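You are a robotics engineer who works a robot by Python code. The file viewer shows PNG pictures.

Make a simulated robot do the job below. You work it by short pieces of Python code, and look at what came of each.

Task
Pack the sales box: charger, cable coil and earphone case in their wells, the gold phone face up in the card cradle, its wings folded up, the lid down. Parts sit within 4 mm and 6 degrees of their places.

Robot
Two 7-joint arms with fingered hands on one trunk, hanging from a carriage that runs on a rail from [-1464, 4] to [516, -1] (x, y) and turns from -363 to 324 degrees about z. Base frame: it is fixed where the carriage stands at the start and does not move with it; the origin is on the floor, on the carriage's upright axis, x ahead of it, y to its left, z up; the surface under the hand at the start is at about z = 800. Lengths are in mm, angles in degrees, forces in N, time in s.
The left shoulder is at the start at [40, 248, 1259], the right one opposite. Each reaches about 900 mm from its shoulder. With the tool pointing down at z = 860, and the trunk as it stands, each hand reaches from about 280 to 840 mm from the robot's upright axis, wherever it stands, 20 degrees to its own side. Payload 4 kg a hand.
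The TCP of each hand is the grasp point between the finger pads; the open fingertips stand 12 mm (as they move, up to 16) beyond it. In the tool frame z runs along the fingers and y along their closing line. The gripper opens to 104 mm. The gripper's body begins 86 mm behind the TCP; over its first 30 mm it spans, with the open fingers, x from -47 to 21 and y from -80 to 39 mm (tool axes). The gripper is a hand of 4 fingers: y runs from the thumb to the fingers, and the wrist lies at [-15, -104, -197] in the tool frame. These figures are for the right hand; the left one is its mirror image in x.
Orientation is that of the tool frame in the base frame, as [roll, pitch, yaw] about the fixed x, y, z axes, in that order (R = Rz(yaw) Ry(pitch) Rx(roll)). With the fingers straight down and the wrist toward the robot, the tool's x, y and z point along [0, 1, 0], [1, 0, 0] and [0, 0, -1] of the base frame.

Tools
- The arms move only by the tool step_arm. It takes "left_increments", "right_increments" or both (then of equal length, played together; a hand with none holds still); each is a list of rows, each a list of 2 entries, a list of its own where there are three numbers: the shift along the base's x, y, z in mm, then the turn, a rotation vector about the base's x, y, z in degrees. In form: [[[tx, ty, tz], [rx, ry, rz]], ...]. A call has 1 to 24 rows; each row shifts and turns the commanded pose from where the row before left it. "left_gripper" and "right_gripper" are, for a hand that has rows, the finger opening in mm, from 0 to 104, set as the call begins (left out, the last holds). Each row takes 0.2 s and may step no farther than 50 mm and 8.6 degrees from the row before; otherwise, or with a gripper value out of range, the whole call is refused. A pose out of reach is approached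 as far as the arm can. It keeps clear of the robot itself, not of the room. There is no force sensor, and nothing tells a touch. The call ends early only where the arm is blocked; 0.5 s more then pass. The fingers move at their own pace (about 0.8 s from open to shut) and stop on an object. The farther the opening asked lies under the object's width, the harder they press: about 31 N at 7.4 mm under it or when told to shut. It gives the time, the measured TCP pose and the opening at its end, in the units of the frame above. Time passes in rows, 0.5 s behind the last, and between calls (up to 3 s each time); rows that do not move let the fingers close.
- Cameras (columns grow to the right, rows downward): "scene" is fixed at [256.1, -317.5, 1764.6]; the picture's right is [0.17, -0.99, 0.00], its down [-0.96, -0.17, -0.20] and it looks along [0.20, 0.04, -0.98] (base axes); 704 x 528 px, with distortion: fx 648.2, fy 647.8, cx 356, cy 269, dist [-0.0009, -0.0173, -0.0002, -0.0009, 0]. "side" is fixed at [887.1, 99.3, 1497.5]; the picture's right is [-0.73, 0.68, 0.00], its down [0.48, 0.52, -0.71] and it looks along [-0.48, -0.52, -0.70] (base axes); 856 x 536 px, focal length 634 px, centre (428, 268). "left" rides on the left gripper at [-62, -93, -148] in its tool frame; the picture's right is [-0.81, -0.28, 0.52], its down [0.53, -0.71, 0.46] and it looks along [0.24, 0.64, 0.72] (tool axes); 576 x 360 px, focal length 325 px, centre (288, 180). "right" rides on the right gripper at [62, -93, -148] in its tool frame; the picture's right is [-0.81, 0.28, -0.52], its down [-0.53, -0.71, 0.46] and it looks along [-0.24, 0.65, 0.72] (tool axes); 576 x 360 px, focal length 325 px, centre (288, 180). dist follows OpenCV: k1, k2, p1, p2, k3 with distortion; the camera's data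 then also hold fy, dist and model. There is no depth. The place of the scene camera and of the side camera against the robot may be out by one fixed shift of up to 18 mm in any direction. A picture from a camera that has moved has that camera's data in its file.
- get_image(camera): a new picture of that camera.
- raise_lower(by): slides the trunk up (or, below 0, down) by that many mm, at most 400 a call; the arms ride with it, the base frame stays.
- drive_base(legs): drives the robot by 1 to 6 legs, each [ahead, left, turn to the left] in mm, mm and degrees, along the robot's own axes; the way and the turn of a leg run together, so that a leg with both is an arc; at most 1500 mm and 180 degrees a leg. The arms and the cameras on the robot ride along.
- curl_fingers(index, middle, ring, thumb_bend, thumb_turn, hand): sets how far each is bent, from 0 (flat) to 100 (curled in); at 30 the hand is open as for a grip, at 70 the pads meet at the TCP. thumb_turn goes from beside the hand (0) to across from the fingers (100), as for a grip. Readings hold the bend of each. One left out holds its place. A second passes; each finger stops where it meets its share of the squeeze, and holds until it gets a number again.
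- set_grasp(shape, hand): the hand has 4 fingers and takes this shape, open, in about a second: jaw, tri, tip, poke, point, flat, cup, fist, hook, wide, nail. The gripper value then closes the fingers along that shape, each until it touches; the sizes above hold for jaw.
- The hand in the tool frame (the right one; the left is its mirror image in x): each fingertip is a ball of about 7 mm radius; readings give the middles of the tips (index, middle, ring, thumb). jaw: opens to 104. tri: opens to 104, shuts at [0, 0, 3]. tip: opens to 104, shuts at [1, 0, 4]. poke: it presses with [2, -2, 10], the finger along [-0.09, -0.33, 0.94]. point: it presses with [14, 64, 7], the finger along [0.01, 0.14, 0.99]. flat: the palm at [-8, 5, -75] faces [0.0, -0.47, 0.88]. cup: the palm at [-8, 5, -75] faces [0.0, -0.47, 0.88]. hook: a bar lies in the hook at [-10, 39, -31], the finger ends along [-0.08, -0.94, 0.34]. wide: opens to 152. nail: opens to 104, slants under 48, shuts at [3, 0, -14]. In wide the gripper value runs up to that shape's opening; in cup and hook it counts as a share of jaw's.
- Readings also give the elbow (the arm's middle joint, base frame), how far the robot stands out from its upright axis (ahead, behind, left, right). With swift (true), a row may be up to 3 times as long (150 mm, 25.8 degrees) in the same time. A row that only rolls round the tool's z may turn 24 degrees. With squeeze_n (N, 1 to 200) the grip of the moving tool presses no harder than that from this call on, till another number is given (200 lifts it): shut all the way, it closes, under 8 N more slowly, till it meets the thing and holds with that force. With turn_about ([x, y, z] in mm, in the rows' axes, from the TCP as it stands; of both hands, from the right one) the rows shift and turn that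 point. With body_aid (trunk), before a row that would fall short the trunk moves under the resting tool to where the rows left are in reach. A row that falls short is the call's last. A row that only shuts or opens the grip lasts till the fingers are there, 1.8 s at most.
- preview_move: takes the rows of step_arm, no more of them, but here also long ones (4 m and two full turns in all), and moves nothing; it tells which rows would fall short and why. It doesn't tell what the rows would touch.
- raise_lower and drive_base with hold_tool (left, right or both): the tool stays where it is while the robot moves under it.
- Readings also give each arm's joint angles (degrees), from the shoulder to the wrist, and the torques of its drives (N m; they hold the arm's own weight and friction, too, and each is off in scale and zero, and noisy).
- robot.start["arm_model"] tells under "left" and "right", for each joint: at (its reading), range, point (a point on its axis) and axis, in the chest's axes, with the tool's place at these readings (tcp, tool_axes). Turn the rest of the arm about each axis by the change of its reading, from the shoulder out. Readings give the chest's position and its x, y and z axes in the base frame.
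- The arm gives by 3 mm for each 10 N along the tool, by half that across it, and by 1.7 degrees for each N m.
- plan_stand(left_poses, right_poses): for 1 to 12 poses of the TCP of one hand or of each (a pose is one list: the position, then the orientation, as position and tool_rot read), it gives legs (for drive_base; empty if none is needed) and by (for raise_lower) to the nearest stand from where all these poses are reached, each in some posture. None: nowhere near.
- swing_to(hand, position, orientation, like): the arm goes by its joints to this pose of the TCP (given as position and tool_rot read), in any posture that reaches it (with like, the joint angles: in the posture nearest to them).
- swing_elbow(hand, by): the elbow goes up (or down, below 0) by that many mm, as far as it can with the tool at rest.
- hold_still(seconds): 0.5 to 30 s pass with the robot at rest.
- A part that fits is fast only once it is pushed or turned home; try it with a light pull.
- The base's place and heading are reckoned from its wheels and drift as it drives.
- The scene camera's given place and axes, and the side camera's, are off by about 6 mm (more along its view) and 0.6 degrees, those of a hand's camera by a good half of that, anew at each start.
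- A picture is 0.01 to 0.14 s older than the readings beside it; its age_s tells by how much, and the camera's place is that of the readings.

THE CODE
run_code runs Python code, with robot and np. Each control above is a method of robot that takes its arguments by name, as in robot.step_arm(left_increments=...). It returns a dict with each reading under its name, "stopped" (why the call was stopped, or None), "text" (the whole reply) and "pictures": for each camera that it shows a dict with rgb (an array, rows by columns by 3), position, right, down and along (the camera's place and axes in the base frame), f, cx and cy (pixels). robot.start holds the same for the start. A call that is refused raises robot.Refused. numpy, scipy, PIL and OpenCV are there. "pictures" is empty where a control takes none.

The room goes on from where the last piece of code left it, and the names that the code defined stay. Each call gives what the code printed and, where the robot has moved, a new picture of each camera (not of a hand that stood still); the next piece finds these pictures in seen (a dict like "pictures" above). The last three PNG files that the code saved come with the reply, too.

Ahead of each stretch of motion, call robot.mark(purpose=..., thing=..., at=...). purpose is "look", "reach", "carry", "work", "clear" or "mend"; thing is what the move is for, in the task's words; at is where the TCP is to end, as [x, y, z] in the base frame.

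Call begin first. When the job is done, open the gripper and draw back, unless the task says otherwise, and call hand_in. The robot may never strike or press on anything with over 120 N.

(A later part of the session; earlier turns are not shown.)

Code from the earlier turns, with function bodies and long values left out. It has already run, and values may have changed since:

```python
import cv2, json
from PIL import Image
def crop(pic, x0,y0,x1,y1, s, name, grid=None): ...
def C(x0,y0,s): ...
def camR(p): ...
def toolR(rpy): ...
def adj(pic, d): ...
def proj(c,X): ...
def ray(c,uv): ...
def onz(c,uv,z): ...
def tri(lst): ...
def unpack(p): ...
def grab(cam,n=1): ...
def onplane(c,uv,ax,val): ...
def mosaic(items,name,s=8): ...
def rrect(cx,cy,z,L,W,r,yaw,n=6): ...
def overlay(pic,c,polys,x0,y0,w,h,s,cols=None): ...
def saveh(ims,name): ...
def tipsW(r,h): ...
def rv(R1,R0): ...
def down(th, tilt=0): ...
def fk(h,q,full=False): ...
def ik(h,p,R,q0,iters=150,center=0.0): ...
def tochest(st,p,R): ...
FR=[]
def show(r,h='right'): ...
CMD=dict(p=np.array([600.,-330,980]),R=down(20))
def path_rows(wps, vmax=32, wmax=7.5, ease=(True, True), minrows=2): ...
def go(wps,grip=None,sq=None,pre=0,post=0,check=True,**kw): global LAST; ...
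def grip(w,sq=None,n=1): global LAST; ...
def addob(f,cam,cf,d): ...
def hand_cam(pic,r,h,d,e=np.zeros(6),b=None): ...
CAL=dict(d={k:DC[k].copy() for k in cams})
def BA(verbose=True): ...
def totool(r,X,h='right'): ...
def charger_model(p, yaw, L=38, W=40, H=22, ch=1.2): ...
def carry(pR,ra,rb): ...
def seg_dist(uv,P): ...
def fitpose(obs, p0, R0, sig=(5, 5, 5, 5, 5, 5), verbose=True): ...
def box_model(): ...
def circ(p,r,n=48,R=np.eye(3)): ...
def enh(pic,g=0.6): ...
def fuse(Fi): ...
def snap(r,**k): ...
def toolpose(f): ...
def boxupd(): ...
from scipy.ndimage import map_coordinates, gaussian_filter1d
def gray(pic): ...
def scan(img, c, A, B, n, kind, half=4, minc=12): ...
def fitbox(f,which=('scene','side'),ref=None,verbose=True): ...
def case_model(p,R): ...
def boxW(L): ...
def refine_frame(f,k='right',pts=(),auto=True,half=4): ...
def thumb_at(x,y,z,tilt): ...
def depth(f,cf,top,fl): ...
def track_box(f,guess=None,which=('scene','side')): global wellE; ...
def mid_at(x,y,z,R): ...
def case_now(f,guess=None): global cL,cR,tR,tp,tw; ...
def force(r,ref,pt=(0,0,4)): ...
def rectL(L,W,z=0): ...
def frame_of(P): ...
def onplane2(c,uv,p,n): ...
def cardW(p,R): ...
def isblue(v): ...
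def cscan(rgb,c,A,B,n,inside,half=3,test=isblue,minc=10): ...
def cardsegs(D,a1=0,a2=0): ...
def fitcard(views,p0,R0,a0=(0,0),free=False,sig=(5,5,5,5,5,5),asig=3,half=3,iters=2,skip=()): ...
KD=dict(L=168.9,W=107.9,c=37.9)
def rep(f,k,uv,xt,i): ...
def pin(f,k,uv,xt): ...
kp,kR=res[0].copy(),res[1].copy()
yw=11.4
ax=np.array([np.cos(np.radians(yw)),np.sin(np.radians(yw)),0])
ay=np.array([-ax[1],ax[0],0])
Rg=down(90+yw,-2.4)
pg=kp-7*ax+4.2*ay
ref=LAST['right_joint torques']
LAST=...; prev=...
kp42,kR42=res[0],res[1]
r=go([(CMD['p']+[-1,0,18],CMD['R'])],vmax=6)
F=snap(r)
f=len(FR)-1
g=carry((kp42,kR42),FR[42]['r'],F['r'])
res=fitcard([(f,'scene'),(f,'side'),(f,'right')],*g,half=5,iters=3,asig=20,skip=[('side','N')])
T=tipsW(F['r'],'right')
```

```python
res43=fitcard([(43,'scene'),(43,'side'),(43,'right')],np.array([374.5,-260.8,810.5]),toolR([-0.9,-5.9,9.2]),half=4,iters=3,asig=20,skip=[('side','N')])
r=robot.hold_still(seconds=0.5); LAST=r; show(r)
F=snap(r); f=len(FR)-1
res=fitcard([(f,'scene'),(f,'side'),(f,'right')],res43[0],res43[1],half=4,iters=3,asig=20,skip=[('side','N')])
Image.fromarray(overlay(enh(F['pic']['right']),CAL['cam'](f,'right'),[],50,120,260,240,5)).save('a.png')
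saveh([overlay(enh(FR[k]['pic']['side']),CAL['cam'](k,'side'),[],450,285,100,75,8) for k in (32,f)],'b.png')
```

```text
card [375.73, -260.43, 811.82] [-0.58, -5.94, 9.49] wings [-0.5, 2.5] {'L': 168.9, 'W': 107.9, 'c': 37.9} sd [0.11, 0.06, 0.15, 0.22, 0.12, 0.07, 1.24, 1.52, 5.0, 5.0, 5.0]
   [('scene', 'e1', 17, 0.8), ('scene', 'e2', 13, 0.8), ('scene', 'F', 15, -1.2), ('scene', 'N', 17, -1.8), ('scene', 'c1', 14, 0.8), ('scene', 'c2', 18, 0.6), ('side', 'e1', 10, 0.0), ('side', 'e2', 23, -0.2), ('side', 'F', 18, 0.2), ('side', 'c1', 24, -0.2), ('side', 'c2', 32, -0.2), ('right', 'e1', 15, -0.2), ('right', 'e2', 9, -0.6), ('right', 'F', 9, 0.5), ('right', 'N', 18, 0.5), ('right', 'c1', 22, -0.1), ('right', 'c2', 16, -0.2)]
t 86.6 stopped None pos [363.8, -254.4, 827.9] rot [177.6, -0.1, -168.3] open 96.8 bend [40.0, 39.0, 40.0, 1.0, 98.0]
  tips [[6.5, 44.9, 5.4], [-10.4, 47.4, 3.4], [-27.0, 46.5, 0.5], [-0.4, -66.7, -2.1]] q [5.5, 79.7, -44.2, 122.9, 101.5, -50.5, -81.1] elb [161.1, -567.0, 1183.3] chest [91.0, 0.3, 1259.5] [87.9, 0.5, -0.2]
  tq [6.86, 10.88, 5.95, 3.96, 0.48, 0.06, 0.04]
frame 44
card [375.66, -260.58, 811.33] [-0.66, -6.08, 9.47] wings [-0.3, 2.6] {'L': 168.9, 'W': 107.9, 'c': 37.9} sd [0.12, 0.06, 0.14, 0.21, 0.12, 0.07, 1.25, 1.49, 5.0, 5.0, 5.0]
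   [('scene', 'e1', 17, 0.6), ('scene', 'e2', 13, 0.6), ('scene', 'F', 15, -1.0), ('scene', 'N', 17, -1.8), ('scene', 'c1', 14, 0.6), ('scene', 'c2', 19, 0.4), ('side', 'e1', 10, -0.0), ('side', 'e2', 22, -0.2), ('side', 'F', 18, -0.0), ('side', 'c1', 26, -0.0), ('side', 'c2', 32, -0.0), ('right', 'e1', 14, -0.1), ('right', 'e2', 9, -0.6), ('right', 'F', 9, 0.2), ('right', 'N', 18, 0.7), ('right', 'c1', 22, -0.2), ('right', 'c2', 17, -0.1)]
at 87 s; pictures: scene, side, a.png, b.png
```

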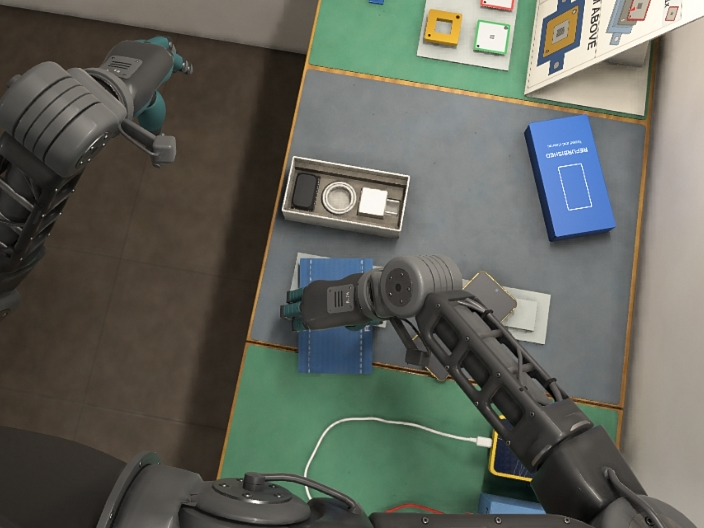

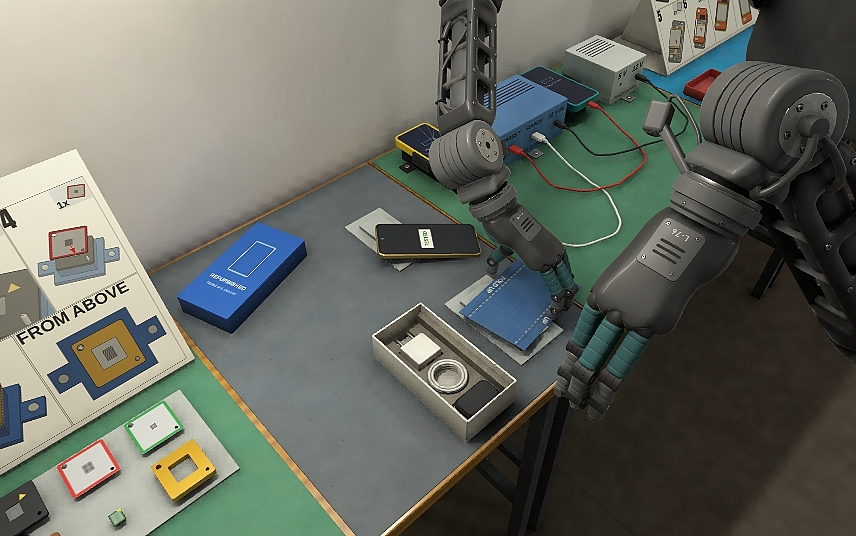

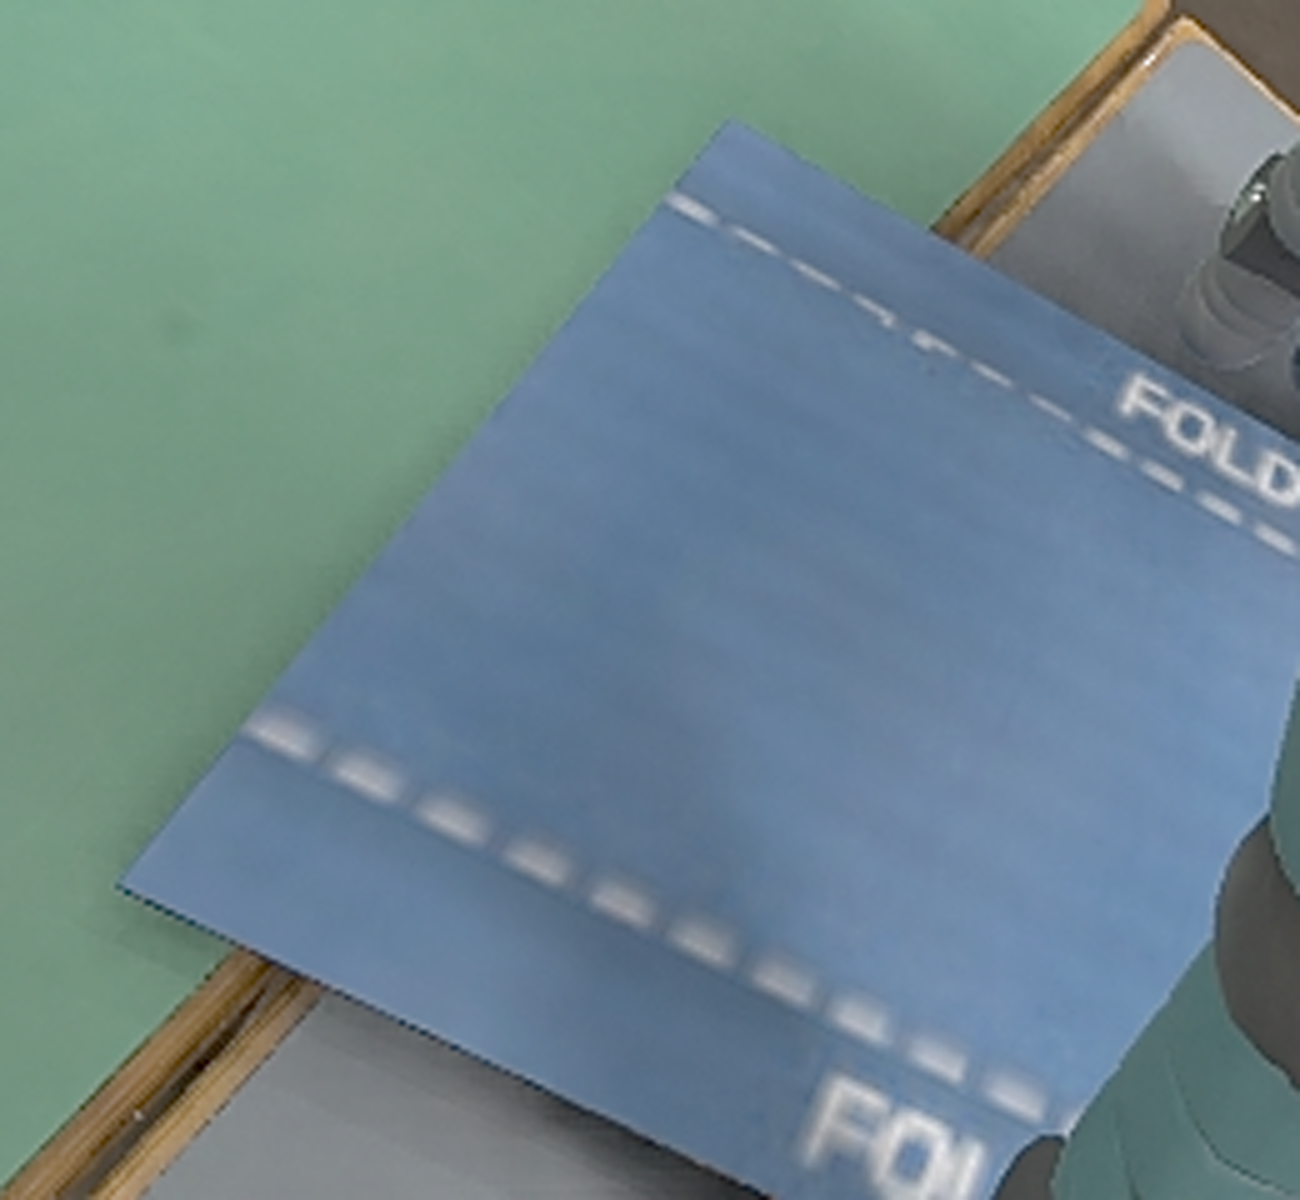

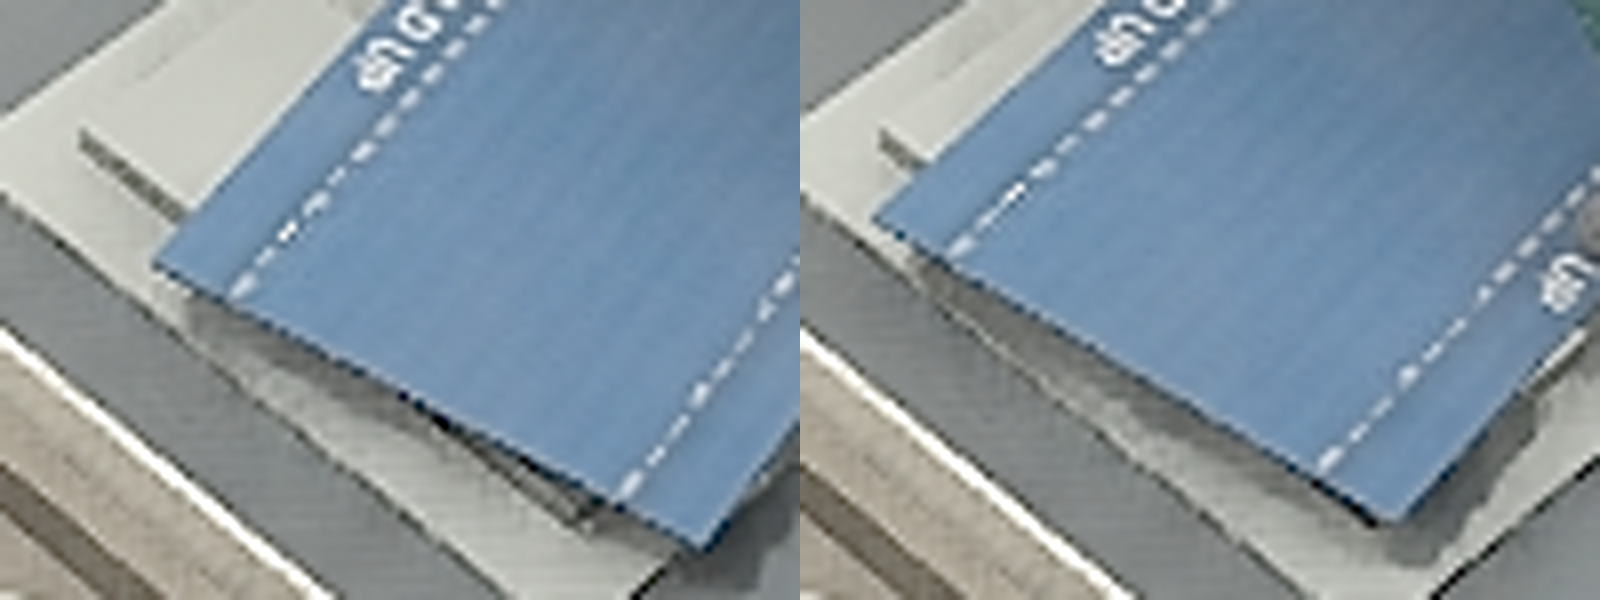

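```python
kp,kR=res[0].copy(),res[1].copy(); kp[2]=811.0
yw=9.5; ax=np.array([np.cos(np.radians(yw)),np.sin(np.radians(yw)),0]); ay=np.array([-ax[1],ax[0],0])
Rg=down(90+yw,0)
pg=kp-17.5*ax+0.3*ay; pg[2]=811.0
robot.mark(purpose='mend',thing='card cradle',at=pg.round(1).tolist())
r=go([(pg+[0.5,0.5,12],Rg),(pg,Rg)],grip=119,sq=8,vmax=6)
F=snap(r); f=len(FR)-1
res=fitcard([(f,'scene'),(f,'side'),(f,'right')],kp,kR,half=4,iters=2,asig=10,skip=[('side','N')])
T=tipsW(F['r'],'right'); print(T); print((T-res[0])@res[1]); print(F['r']['right_position'],F['r']['right_shape'])
```

```text
rows 6 cmd [ 358.4 -263.2  811. ] err [ 0.2 -1.2  0.9] [-0.13, 0.18, 0.2]
t 88.1 stopped None pos [358.6, -264.4, 811.9] rot [-179.9, -0.2, -170.3] open 119.5 bend [27.0, 26.0, 25.0, 4.0, 98.0]
  tips [[5.9, 66.6, -0.9], [-11.4, 66.5, -0.8], [-28.7, 67.1, -4.1], [-0.4, -66.7, -2.1]] q [4.3, 79.6, -45.4, 122.4, 97.4, -47.9, -78.5] elb [158.2, -565.1, 1181.7] chest [90.9, 0.3, 1259.5] [87.9, 0.5, -0.2]
  tq [6.09, 11.47, 5.65, 3.99, 0.44, 0.17, -0.01]
frame 45
card [374.76, -261.06, 810.78] [-0.61, -5.9, 9.56] wings [-0.7, 2.0] {'L': 168.9, 'W': 107.9, 'c': 37.9} sd [0.09, 0.06, 0.15, 0.23, 0.12, 0.07, 1.18, 1.47, 5.0, 5.0, 5.0]
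   [('scene', 'e1', 19, -0.3), ('scene', 'e2', 16, 0.1), ('scene', 'F', 15, 0.6), ('scene', 'N', 17, -0.2), ('scene', 'c1', 14, 0.1), ('scene', 'c2', 19, -0.1), ('side', 'e1', 12, 0.0), ('side', 'e2', 17, -0.1), ('side', 'F', 18, 0.5), ('side', 'c1', 26, -0.2), ('side', 'c2', 29, -0.1), ('right', 'e1', 14, -0.1), ('right', 'e2', 12, -0.0), ('right', 'F', 11, 0.7), ('right', 'N', 18, -0.6), ('right', 'c1', 20, -0.0), ('right', 'c2', 14, 0.3)]
[[ 341.  -198.8  812.1]
 [ 358.1 -196.   812. ]
 [ 375.1 -192.5  815.2]
 [ 369.6 -329.2  813.6]]
[[-22.7  66.9   4.4]
 [ -5.5  66.9   2.5]
 [ 12.1  67.5   3.9]
 [-16.  -66.4   3.8]]
[ 358.  -263.5  811.4] wide
at 88 s; pictures: scene, right, side
```

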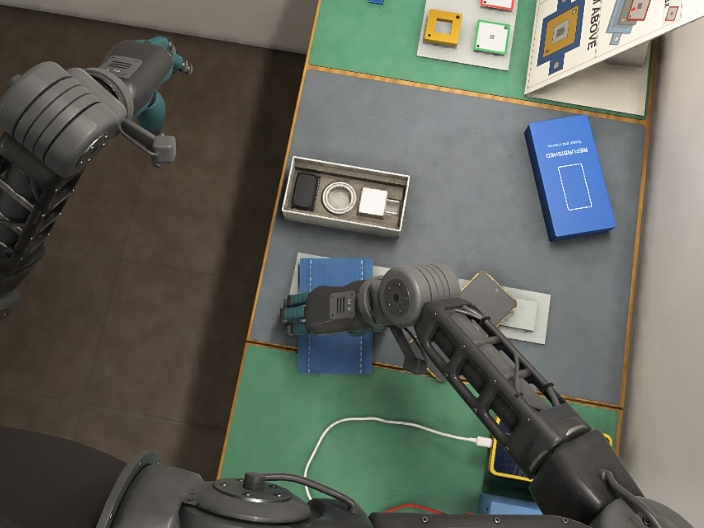

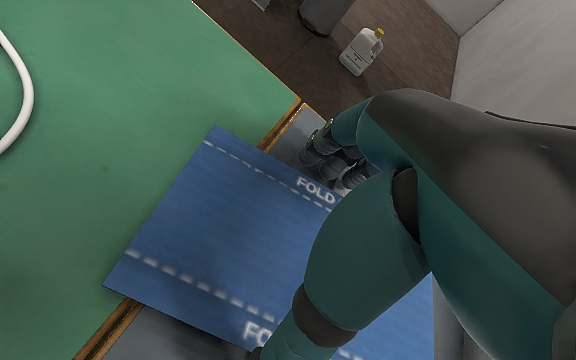

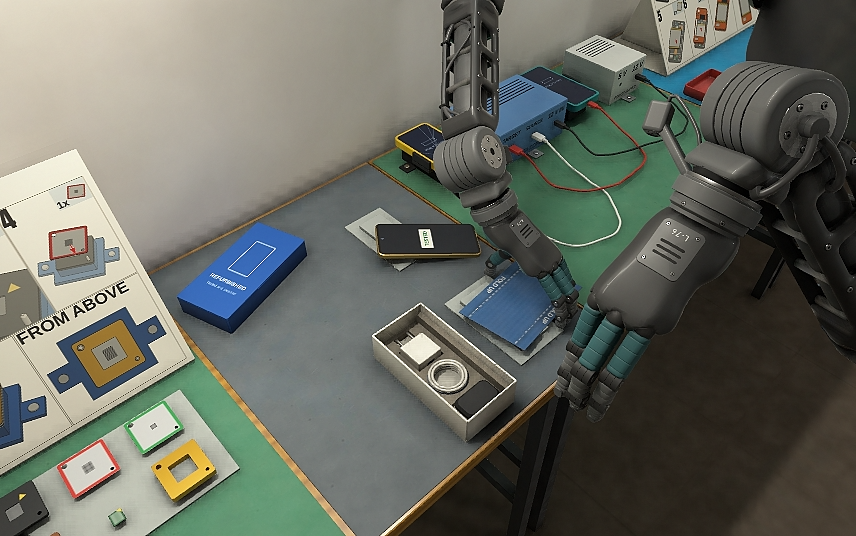

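```python
kp,kR=res[0].copy(),res[1].copy()
robot.mark(purpose='work',thing='wings of the card cradle',at=[358.4,-263.2,826.0])
r=grip(76,sq=8)
F=snap(r); f=len(FR)-1
res=fitcard([(f,'scene'),(f,'side'),(f,'right')],kp,kR,half=5,iters=3,asig=30,skip=[('side','N')])
T=tipsW(F['r'],'right'); print(T); print((T-res[0])@res[1])
Image.fromarray(overlay(enh(F['pic']['right']),CAL['cam'](f,'right'),[t[None] for t in T],80,100,300,260,4)).save('a.png')
Image.fromarray(overlay(enh(F['pic']['side']),CAL['cam'](f,'side'),[t[None] for t in T],455,235,145,130,8)).save('b.png')
```

```text
t 89.4 stopped None pos [359.0, -264.8, 812.5] rot [-179.9, -0.2, -170.3] open 97.0 bend [31.0, 30.0, 32.0, 34.0, 97.0]
  tips [[5.1, 57.2, 3.2], [-10.5, 59.5, 3.9], [-28.0, 58.3, 0.1], [0.1, -59.7, 1.0]] q [4.3, 79.8, -45.3, 122.5, 97.5, -48.0, -78.5] elb [158.3, -561.1, 1184.3] chest [91.0, 0.2, 1259.5] [87.9, 0.5, -0.2]
  tq [5.99, 10.39, 5.2, 3.42, 0.26, 0.21, -0.01]
  err [ 0.6 -1.6  1.5]
frame 46
card [375.32, -262.9, 810.71] [-0.45, -6.25, 9.24] wings [-0.2, 1.6] {'L': 168.9, 'W': 107.9, 'c': 37.9} sd [0.09, 0.06, 0.15, 0.24, 0.12, 0.07, 1.34, 1.61, 5.0, 5.0, 5.0]
   [('scene', 'e1', 16, -0.3), ('scene', 'e2', 14, -0.2), ('scene', 'F', 16, 0.0), ('scene', 'N', 17, -0.8), ('scene', 'c1', 10, 0.1), ('scene', 'c2', 18, -0.2), ('side', 'e1', 9, 0.0), ('side', 'e2', 16, 0.0), ('side', 'F', 18, 0.4), ('side', 'c1', 26, -0.4), ('side', 'c2', 33, 0.0), ('right', 'e1', 13, -0.1), ('right', 'e2', 11, 0.2), ('right', 'F', 12, 0.7), ('right', 'N', 18, -0.2), ('right', 'c1', 19, -0.4), ('right', 'c2', 13, 0.5)]
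[[ 343.9 -208.9  809.4]
 [ 358.9 -204.   808.6]
 [ 376.4 -202.2  812.3]
 [ 368.5 -323.3  811.7]]
[[-22.3  58.3   1.5]
 [ -6.9  60.8  -0.9]
 [ 10.9  59.7   0.9]
 [-16.2 -58.5   2.3]]
at 89 s; pictures: scene, right, side, a.png, b.png
```

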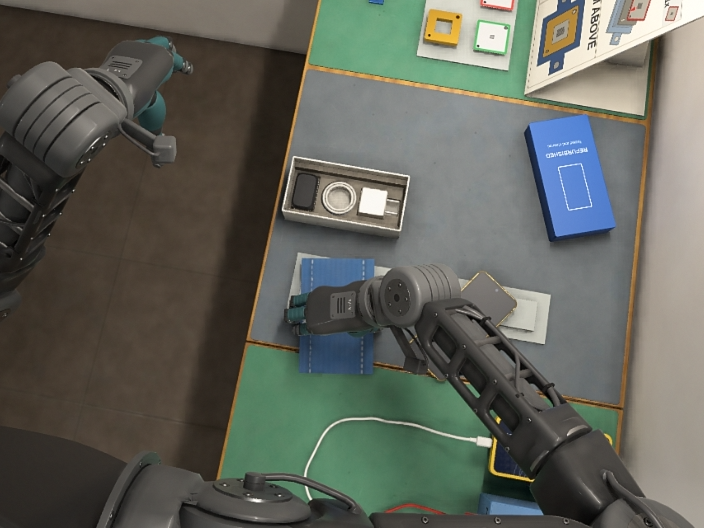

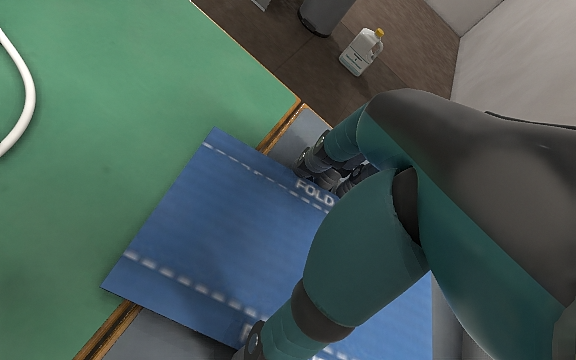

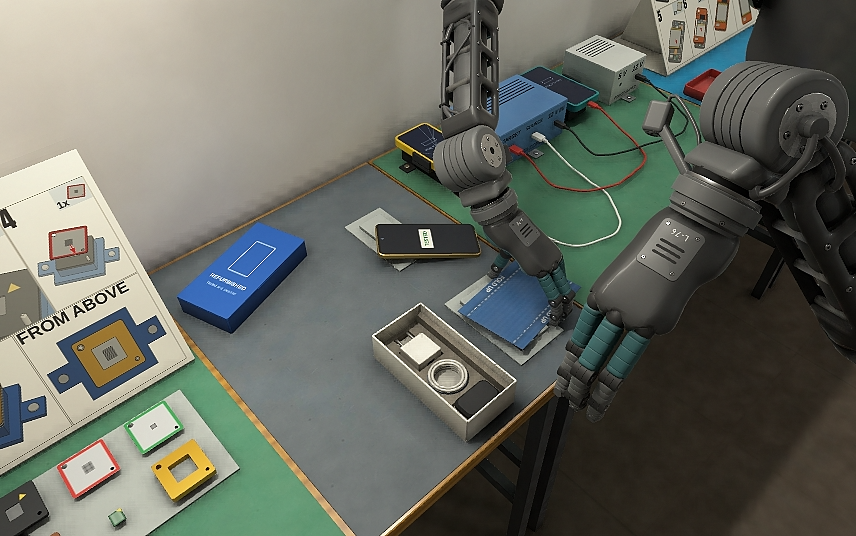

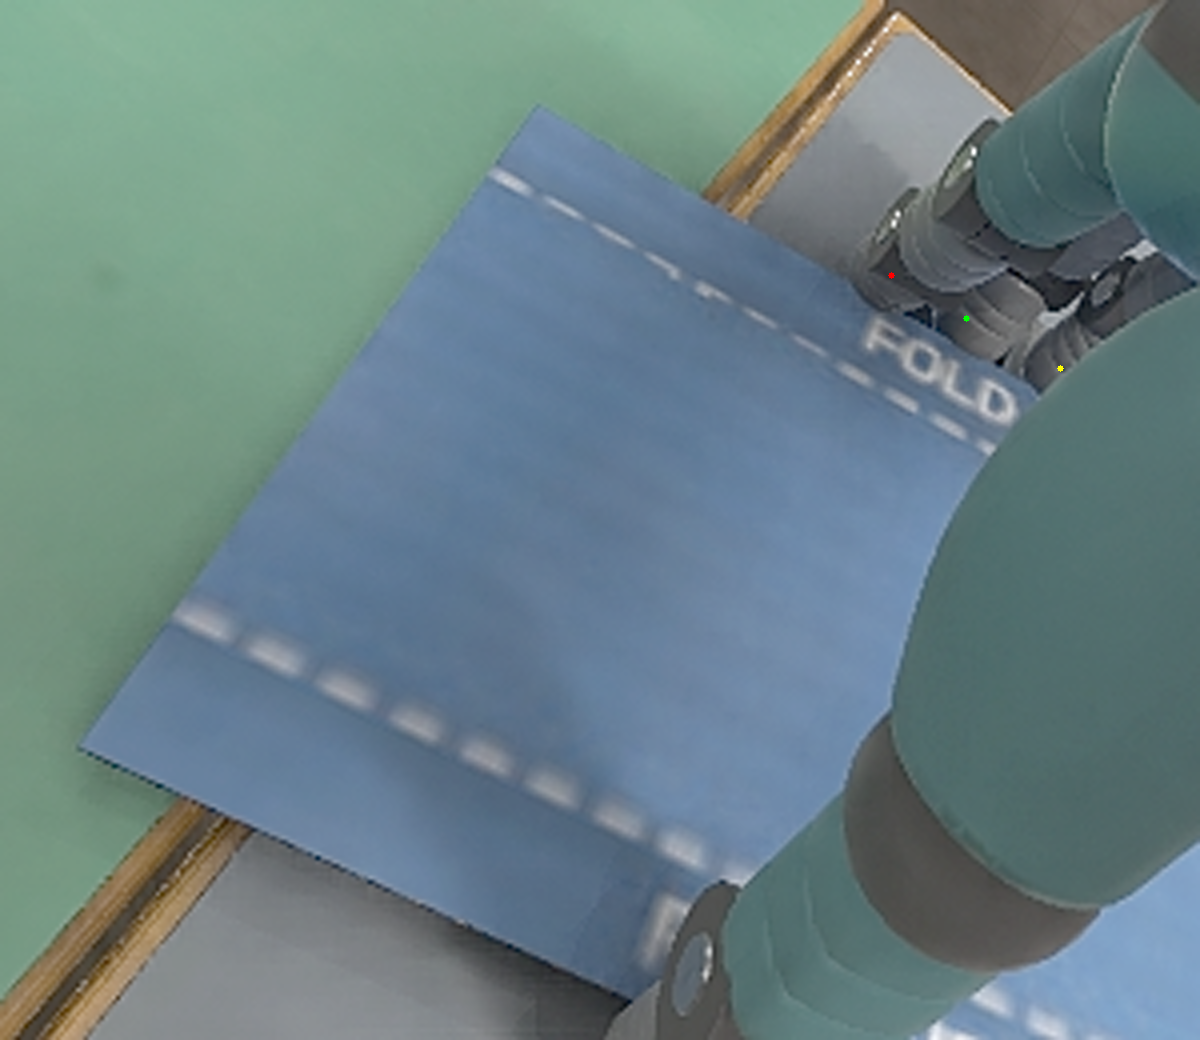

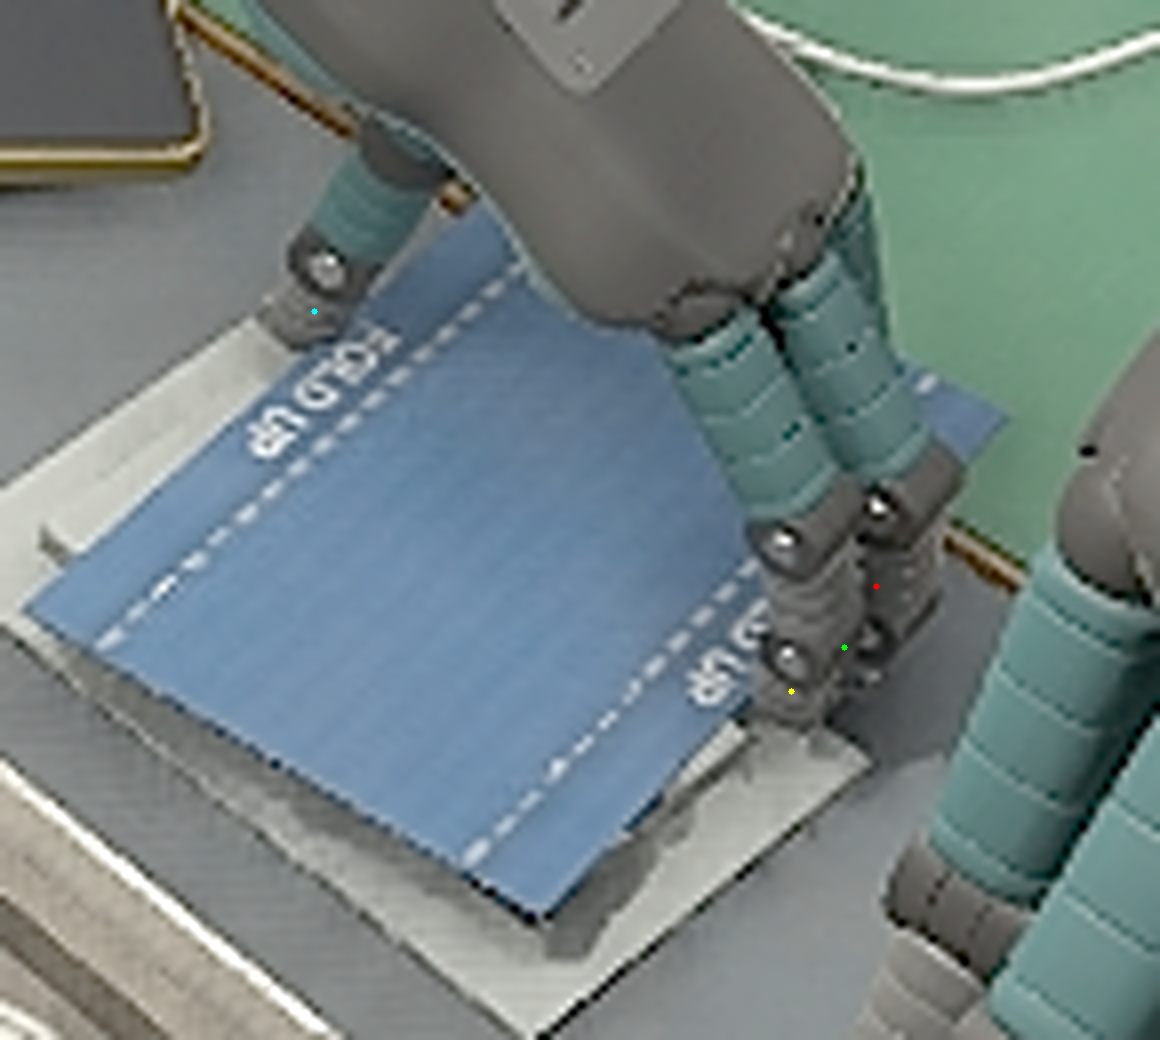

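```python
r=go([(CMD['p']+[0,0,8],CMD['R'])],vmax=2,ease=False)
F=snap(r); f=len(FR)-1
res=fitcard([(f,'scene'),(f,'side'),(f,'right')],res[0],res[1],a0=(20,20),half=6,iters=4,asig=30,skip=[('side','N')])
T=tipsW(F['r'],'right'); print(T); print((T-res[0])@res[1])
Image.fromarray(overlay(enh(F['pic']['right']),CAL['cam'](f,'right'),[t[None] for t in T],80,100,300,260,4)).save('a.png')
Image.fromarray(overlay(enh(F['pic']['side']),CAL['cam'](f,'side'),[t[None] for t in T],455,235,145,130,8)).save('b.png')
```

```text
Traceback (most recent call last):
  File "code89", line 1, in <module>
    r=go([(CMD['p']+[0,0,8],CMD['R'])],vmax=2,ease=False)
  File "code13", line 24, in go
    rows,P,R=path_rows(wps,**kw); Z=[[0,0,0],[0,0,0]]
             ~~~~~~~~~^^^^^^^^^^
  File "code13", line 10, in path_rows
    n=max(minrows,int(np.ceil(s[-1]+0.8*ease[0]+0.8*ease[1])))
                                        ~~~~^^^
TypeError: 'bool' object is not subscriptable
at 89 s; pictures: none, as the robot has not moved
```

```python
r=go([(CMD['p']+[0,0,8],CMD['R'])],vmax=2,ease=(0,0))
F=snap(r); f=len(FR)-1
res=fitcard([(f,'scene'),(f,'side'),(f,'right')],res[0],res[1],a0=(20,20),half=6,iters=4,asig=30,skip=[('side','N')])
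T=tipsW(F['r'],'right'); print(T); print((T-res[0])@res[1])
Image.fromarray(overlay(enh(F['pic']['right']),CAL['cam'](f,'right'),[t[None] for t in T],80,100,300,260,4)).save('a.png')
Image.fromarray(overlay(enh(F['pic']['side']),CAL['cam'](f,'side'),[t[None] for t in T],455,235,145,130,8)).save('b.png')
```

```text
rows 4 cmd [ 358.4 -263.2  819. ] err [ 1.5 -0.7  1.8] [-0.13, 0.18, 0.2]
t 90.7 stopped None pos [359.9, -263.9, 820.8] rot [-179.9, -0.2, -170.3] open 95.5 bend [37.0, 33.0, 34.0, 33.0, 98.0]
  tips [[6.1, 49.5, 5.0], [-11.4, 54.5, 3.7], [-27.3, 53.3, 0.6], [0.2, -48.9, 3.9]] q [4.6, 80.8, -44.8, 123.6, 98.1, -48.1, -77.8] elb [157.2, -565.0, 1190.0] chest [91.0, 0.1, 1259.5] [87.9, 0.5, -0.2]
  tq [6.67, 10.23, 5.55, 3.76, 0.25, 0.15, 0.06]
frame 47
card [375.48, -258.33, 811.56] [-0.43, -5.98, 8.15] wings [-0.9, 2.3] {'L': 168.9, 'W': 107.9, 'c': 37.9} sd [0.09, 0.06, 0.15, 0.23, 0.12, 0.07, 1.37, 1.51, 5.0, 5.0, 5.0]
   [('scene', 'e1', 17, 0.6), ('scene', 'e2', 14, 0.4), ('scene', 'F', 16, -0.4), ('scene', 'N', 17, -0.6), ('scene', 'c1', 12, 0.3), ('scene', 'c2', 18, 0.4), ('side', 'e1', 9, 0.0), ('side', 'e2', 19, -0.4), ('side', 'F', 18, 0.4), ('side', 'c1', 23, -0.2), ('side', 'c2', 34, -0.2), ('right', 'e1', 10, 0.0), ('right', 'e2', 11, -0.4), ('right', 'F', 12, 0.7), ('right', 'N', 18, 0.0), ('right', 'c1', 18, -0.1), ('right', 'c2', 14, -0.1)]
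[[ 344.4 -215.5  815.8]
 [ 360.8 -207.6  817.1]
 [ 376.7 -206.1  820.1]
 [ 366.7 -311.5  817.1]]
[[-24.1  46.8   7.2]
 [ -6.7  52.2   6.6]
 [  9.5  51.4   8. ]
 [-15.5 -51.4   6.8]]
at 91 s; pictures: scene, right, side, a.png, b.png
```

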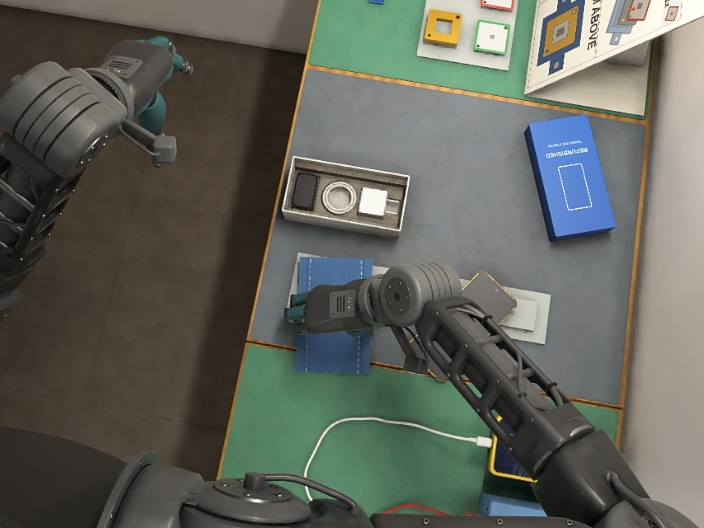

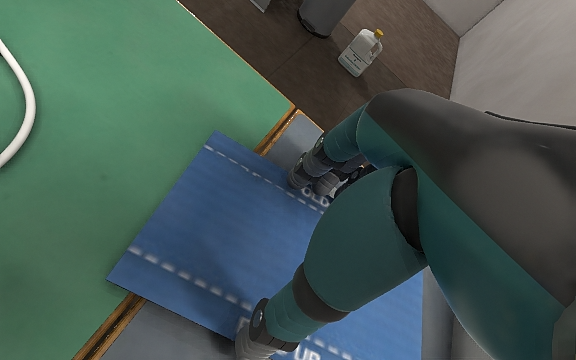

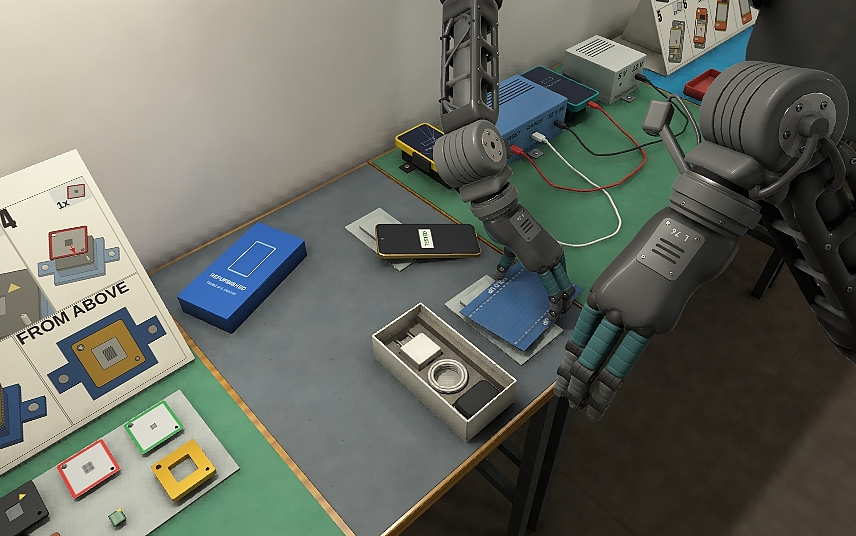

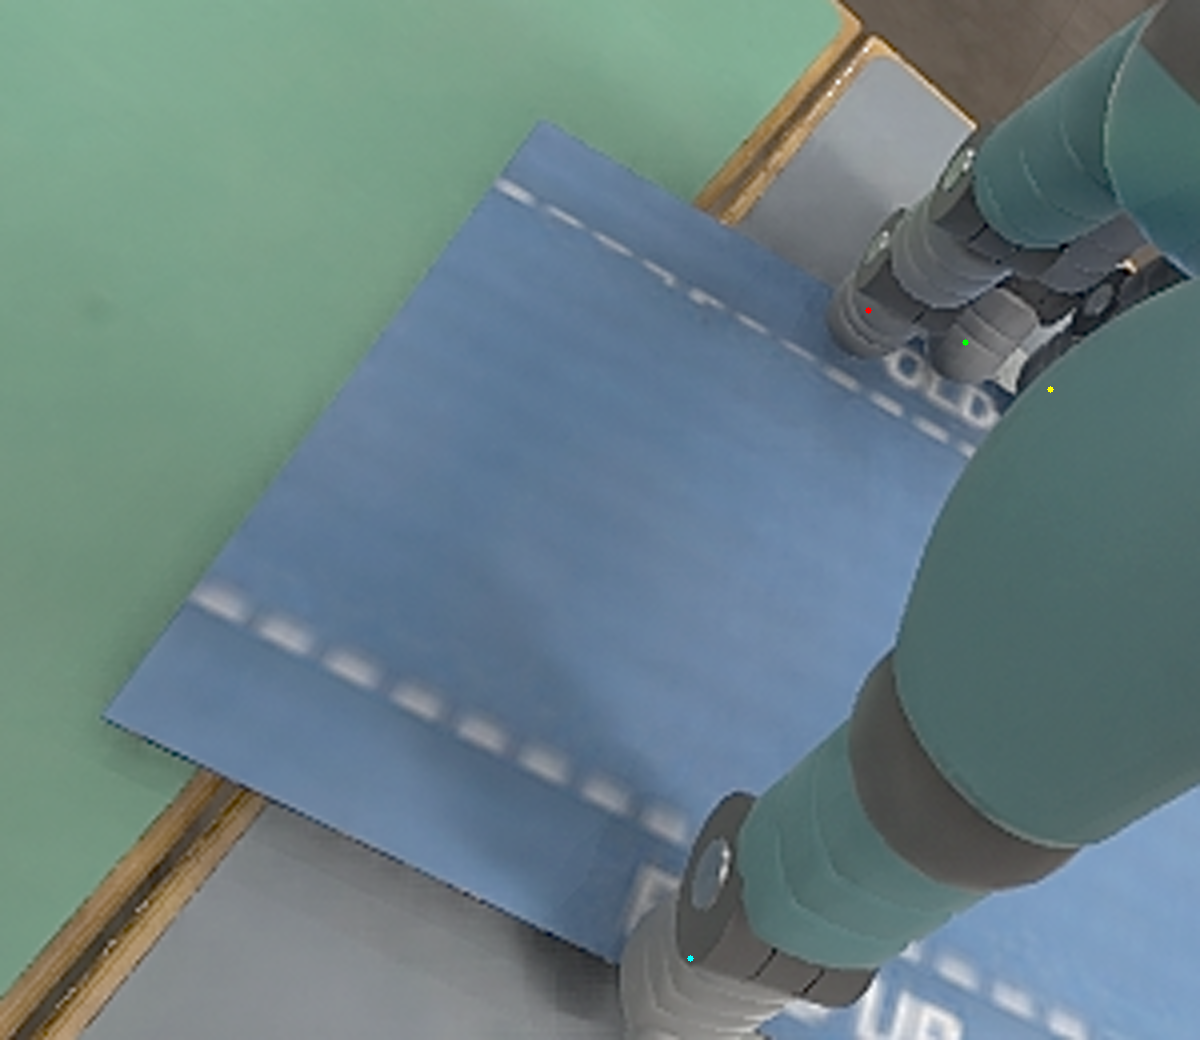

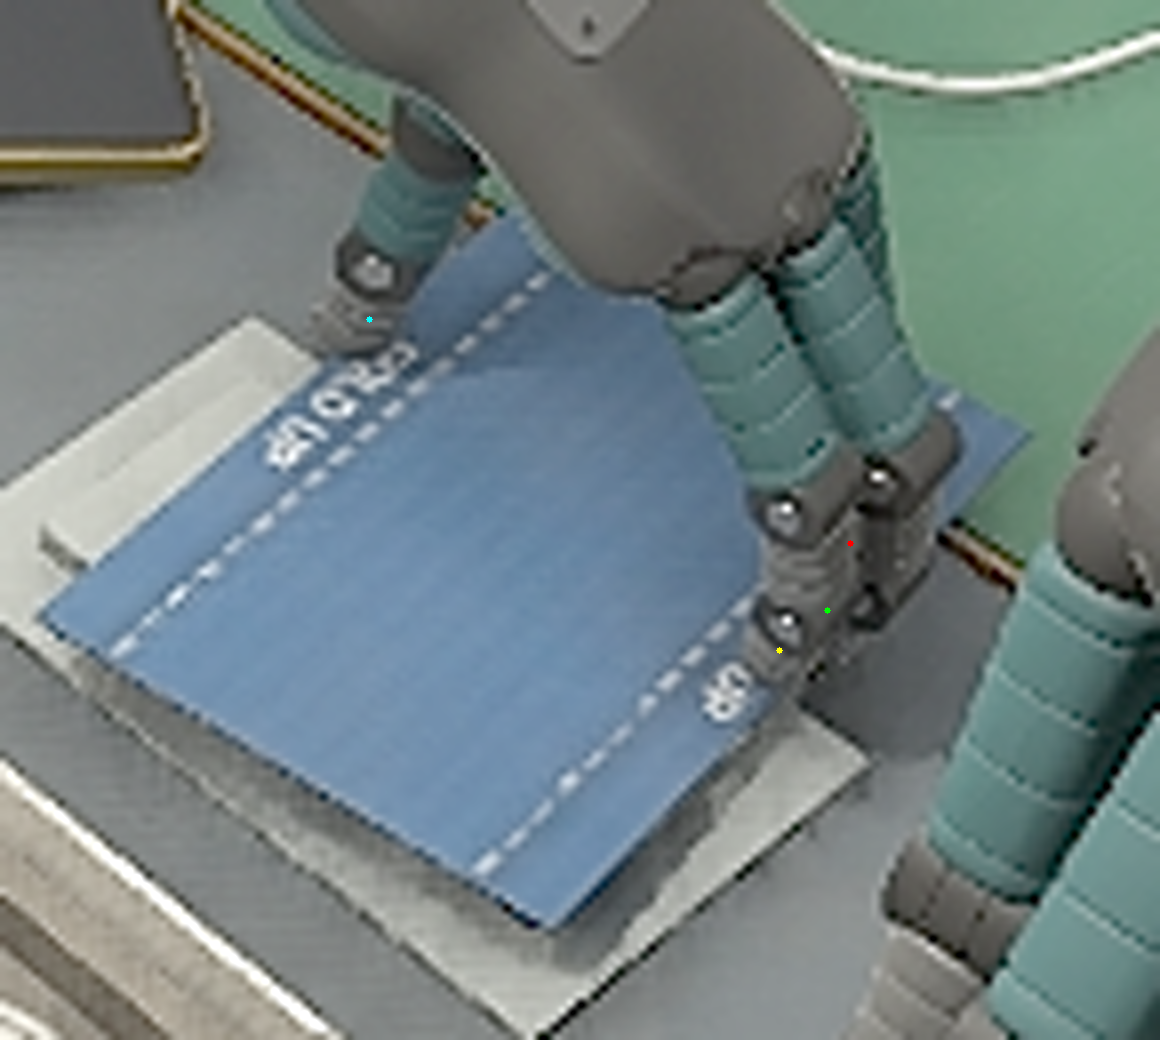

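```python
for i in range(3,16): print(i,FR[i]['r']['time_s'],np.round(FR[i]['r']['right_position'],1),FR[i]['r']['right_opening'])
def strip(fs,x0,y0,w,h,s): return [cv2.resize(enh(FR[i]['pic']['right'])['rgb'][y0:y0+h,x0:x0+w],None,fx=s,fy=s,interpolation=cv2.INTER_CUBIC) for i in fs]
saveh(strip((4,5,6),200,180,140,140,4),'a.png'); saveh(strip((8,9,10,11),200,180,140,140,3),'b.png'); saveh(strip((13,14,15),200,180,140,140,4),'c.png')
```

```text
3 8.3 [ 699.1 -229.1  879.2] 55.3
4 11.5 [ 705.1 -227.8  820.8] 36.0
5 13.8 [ 550.1 -299.8  854.9] 35.8
6 15.2 [ 551.1 -300.   831.6] 35.8
7 19.4 [ 584.8 -426.2  859.2] 98.4
8 22.5 [ 584.5 -427.   814.6] 46.2
9 25.0 [ 554.7 -248.9  847.1] 45.8
10 26.3 [ 553.7 -248.1  828.9] 45.8
11 27.1 [ 551.8 -247.8  828. ] 45.8
12 30.4 [ 699.9 -338.9  859. ] 55.4
13 33.1 [ 698.6 -340.6  821.6] 28.1
14 35.9 [ 552.  -204.   861.9] 27.4
15 37.3 [ 551.8 -205.6  841.8] 25.8
at 91 s; pictures: a.png, b.png, c.png
```

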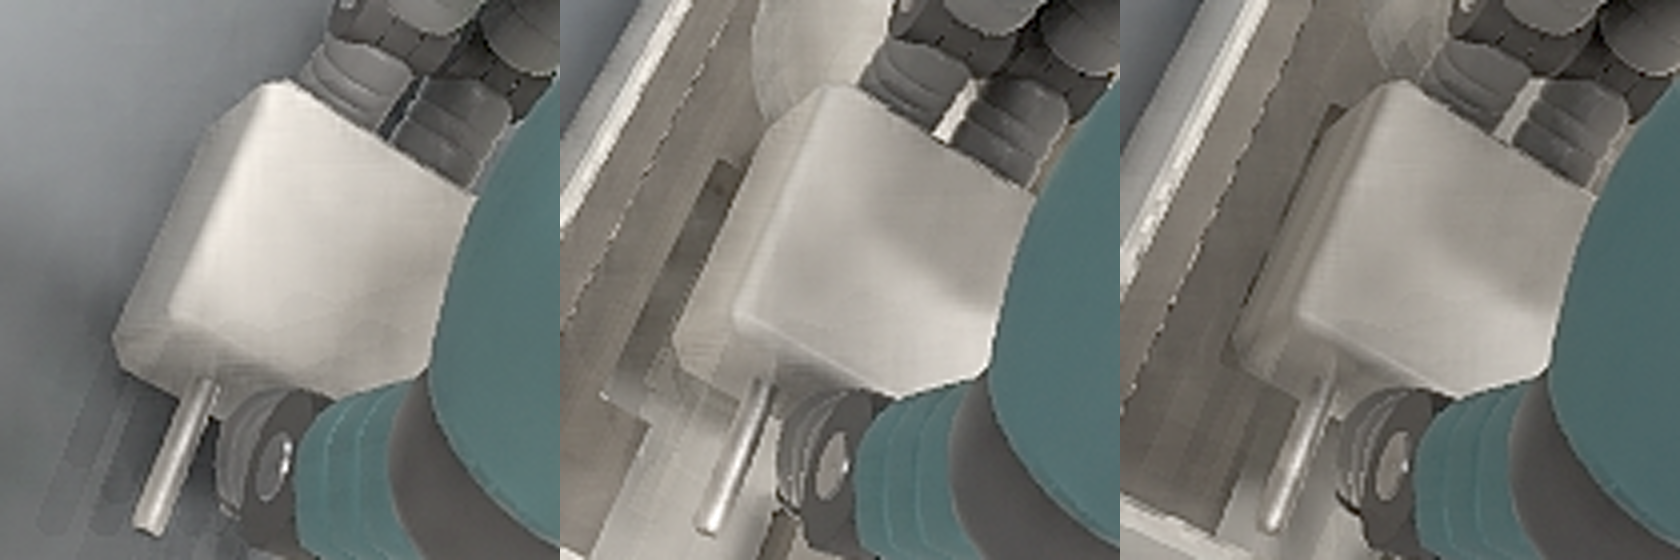

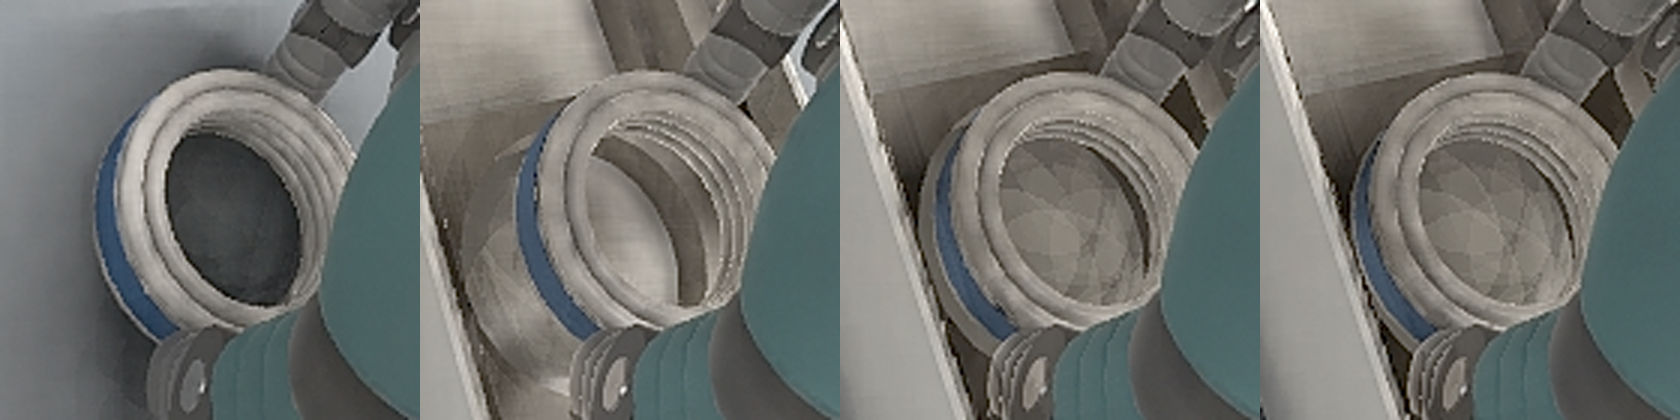

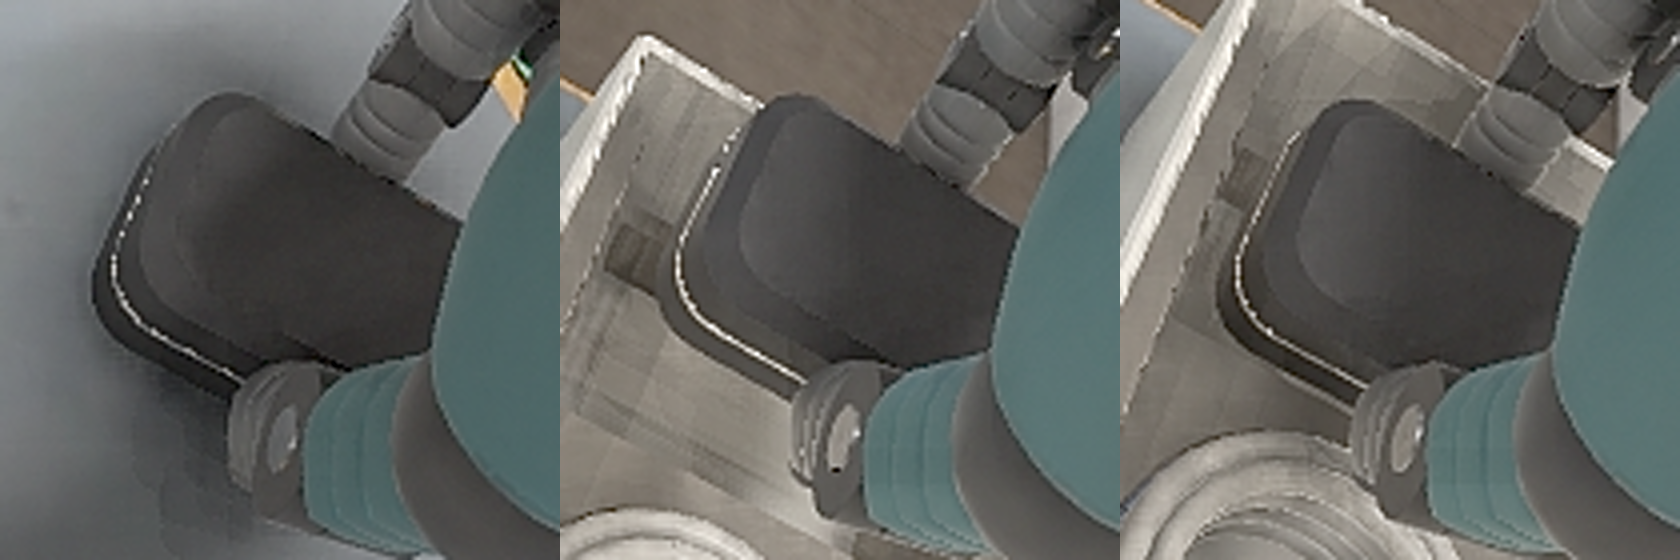

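```python
from scipy.optimize import minimize
def edgepos(f,p0,d,half=4,sign=1):
    g=gray(FR[f]['pic']['right']); d=np.array(d,float); d/=np.linalg.norm(d); n=np.array([-d[1],d[0]])
    s=np.arange(-half,half,0.05); out=[]
    for j in np.arange(-4,4.1,1):
        P=np.array(p0)+s[:,None]*d+j*n
        out.append(map_coordinates(g,[P[:,1]-.5,P[:,0]-.5],order=3))
    pr=gaussian_filter1d(np.mean(out,0),14,order=1)*sign
    return round(float(s[pr.argmax()]),2)
# coil: outer top outline, inner groove, inner edge of the hole on the thumb's side
for f in (8,9,10,11):
    print(f,FR[f]['r']['time_s'],'top',edgepos(f,(273,203.5),(0,1),3),'groove',edgepos(f,(272,209.5),(0,1),2.5,-1),'groove2',edgepos(f,(272,210.5),(0,1),2.5,1),'hole',edgepos(f,(283,281.5),(0,1),3),'left groove',edgepos(f,(248.5,248),(1,0),2.5,1))
for f in (4,5,6):
    print(f,FR[f]['r']['time_s'],'top edge',edgepos(f,(304,222),(-.5,.86),3),edgepos(f,(283,209),(-.5,.86),3),'prong tip',edgepos(f,(237,312),(.45,-.9),3))
```

```text
8 22.5 top -0.1 groove -0.95 groove2 0.45 hole 0.25 left groove 1.15
9 25.0 top 0.3 groove -1.2 groove2 0.2 hole 0.6 left groove 1.4
10 26.3 top 0.6 groove -0.2 groove2 0.85 hole -0.3 left groove -0.65
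11 27.1 top 1.2 groove -0.15 groove2 0.75 hole -0.55 left groove -0.9
4 11.5 top edge -1.2 -1.2 prong tip -0.6
5 13.8 top edge -1.4 -0.95 prong tip -0.2
6 15.2 top edge -1.35 -0.9 prong tip 0.8
at 91 s; pictures: none, as the robot has not moved
```

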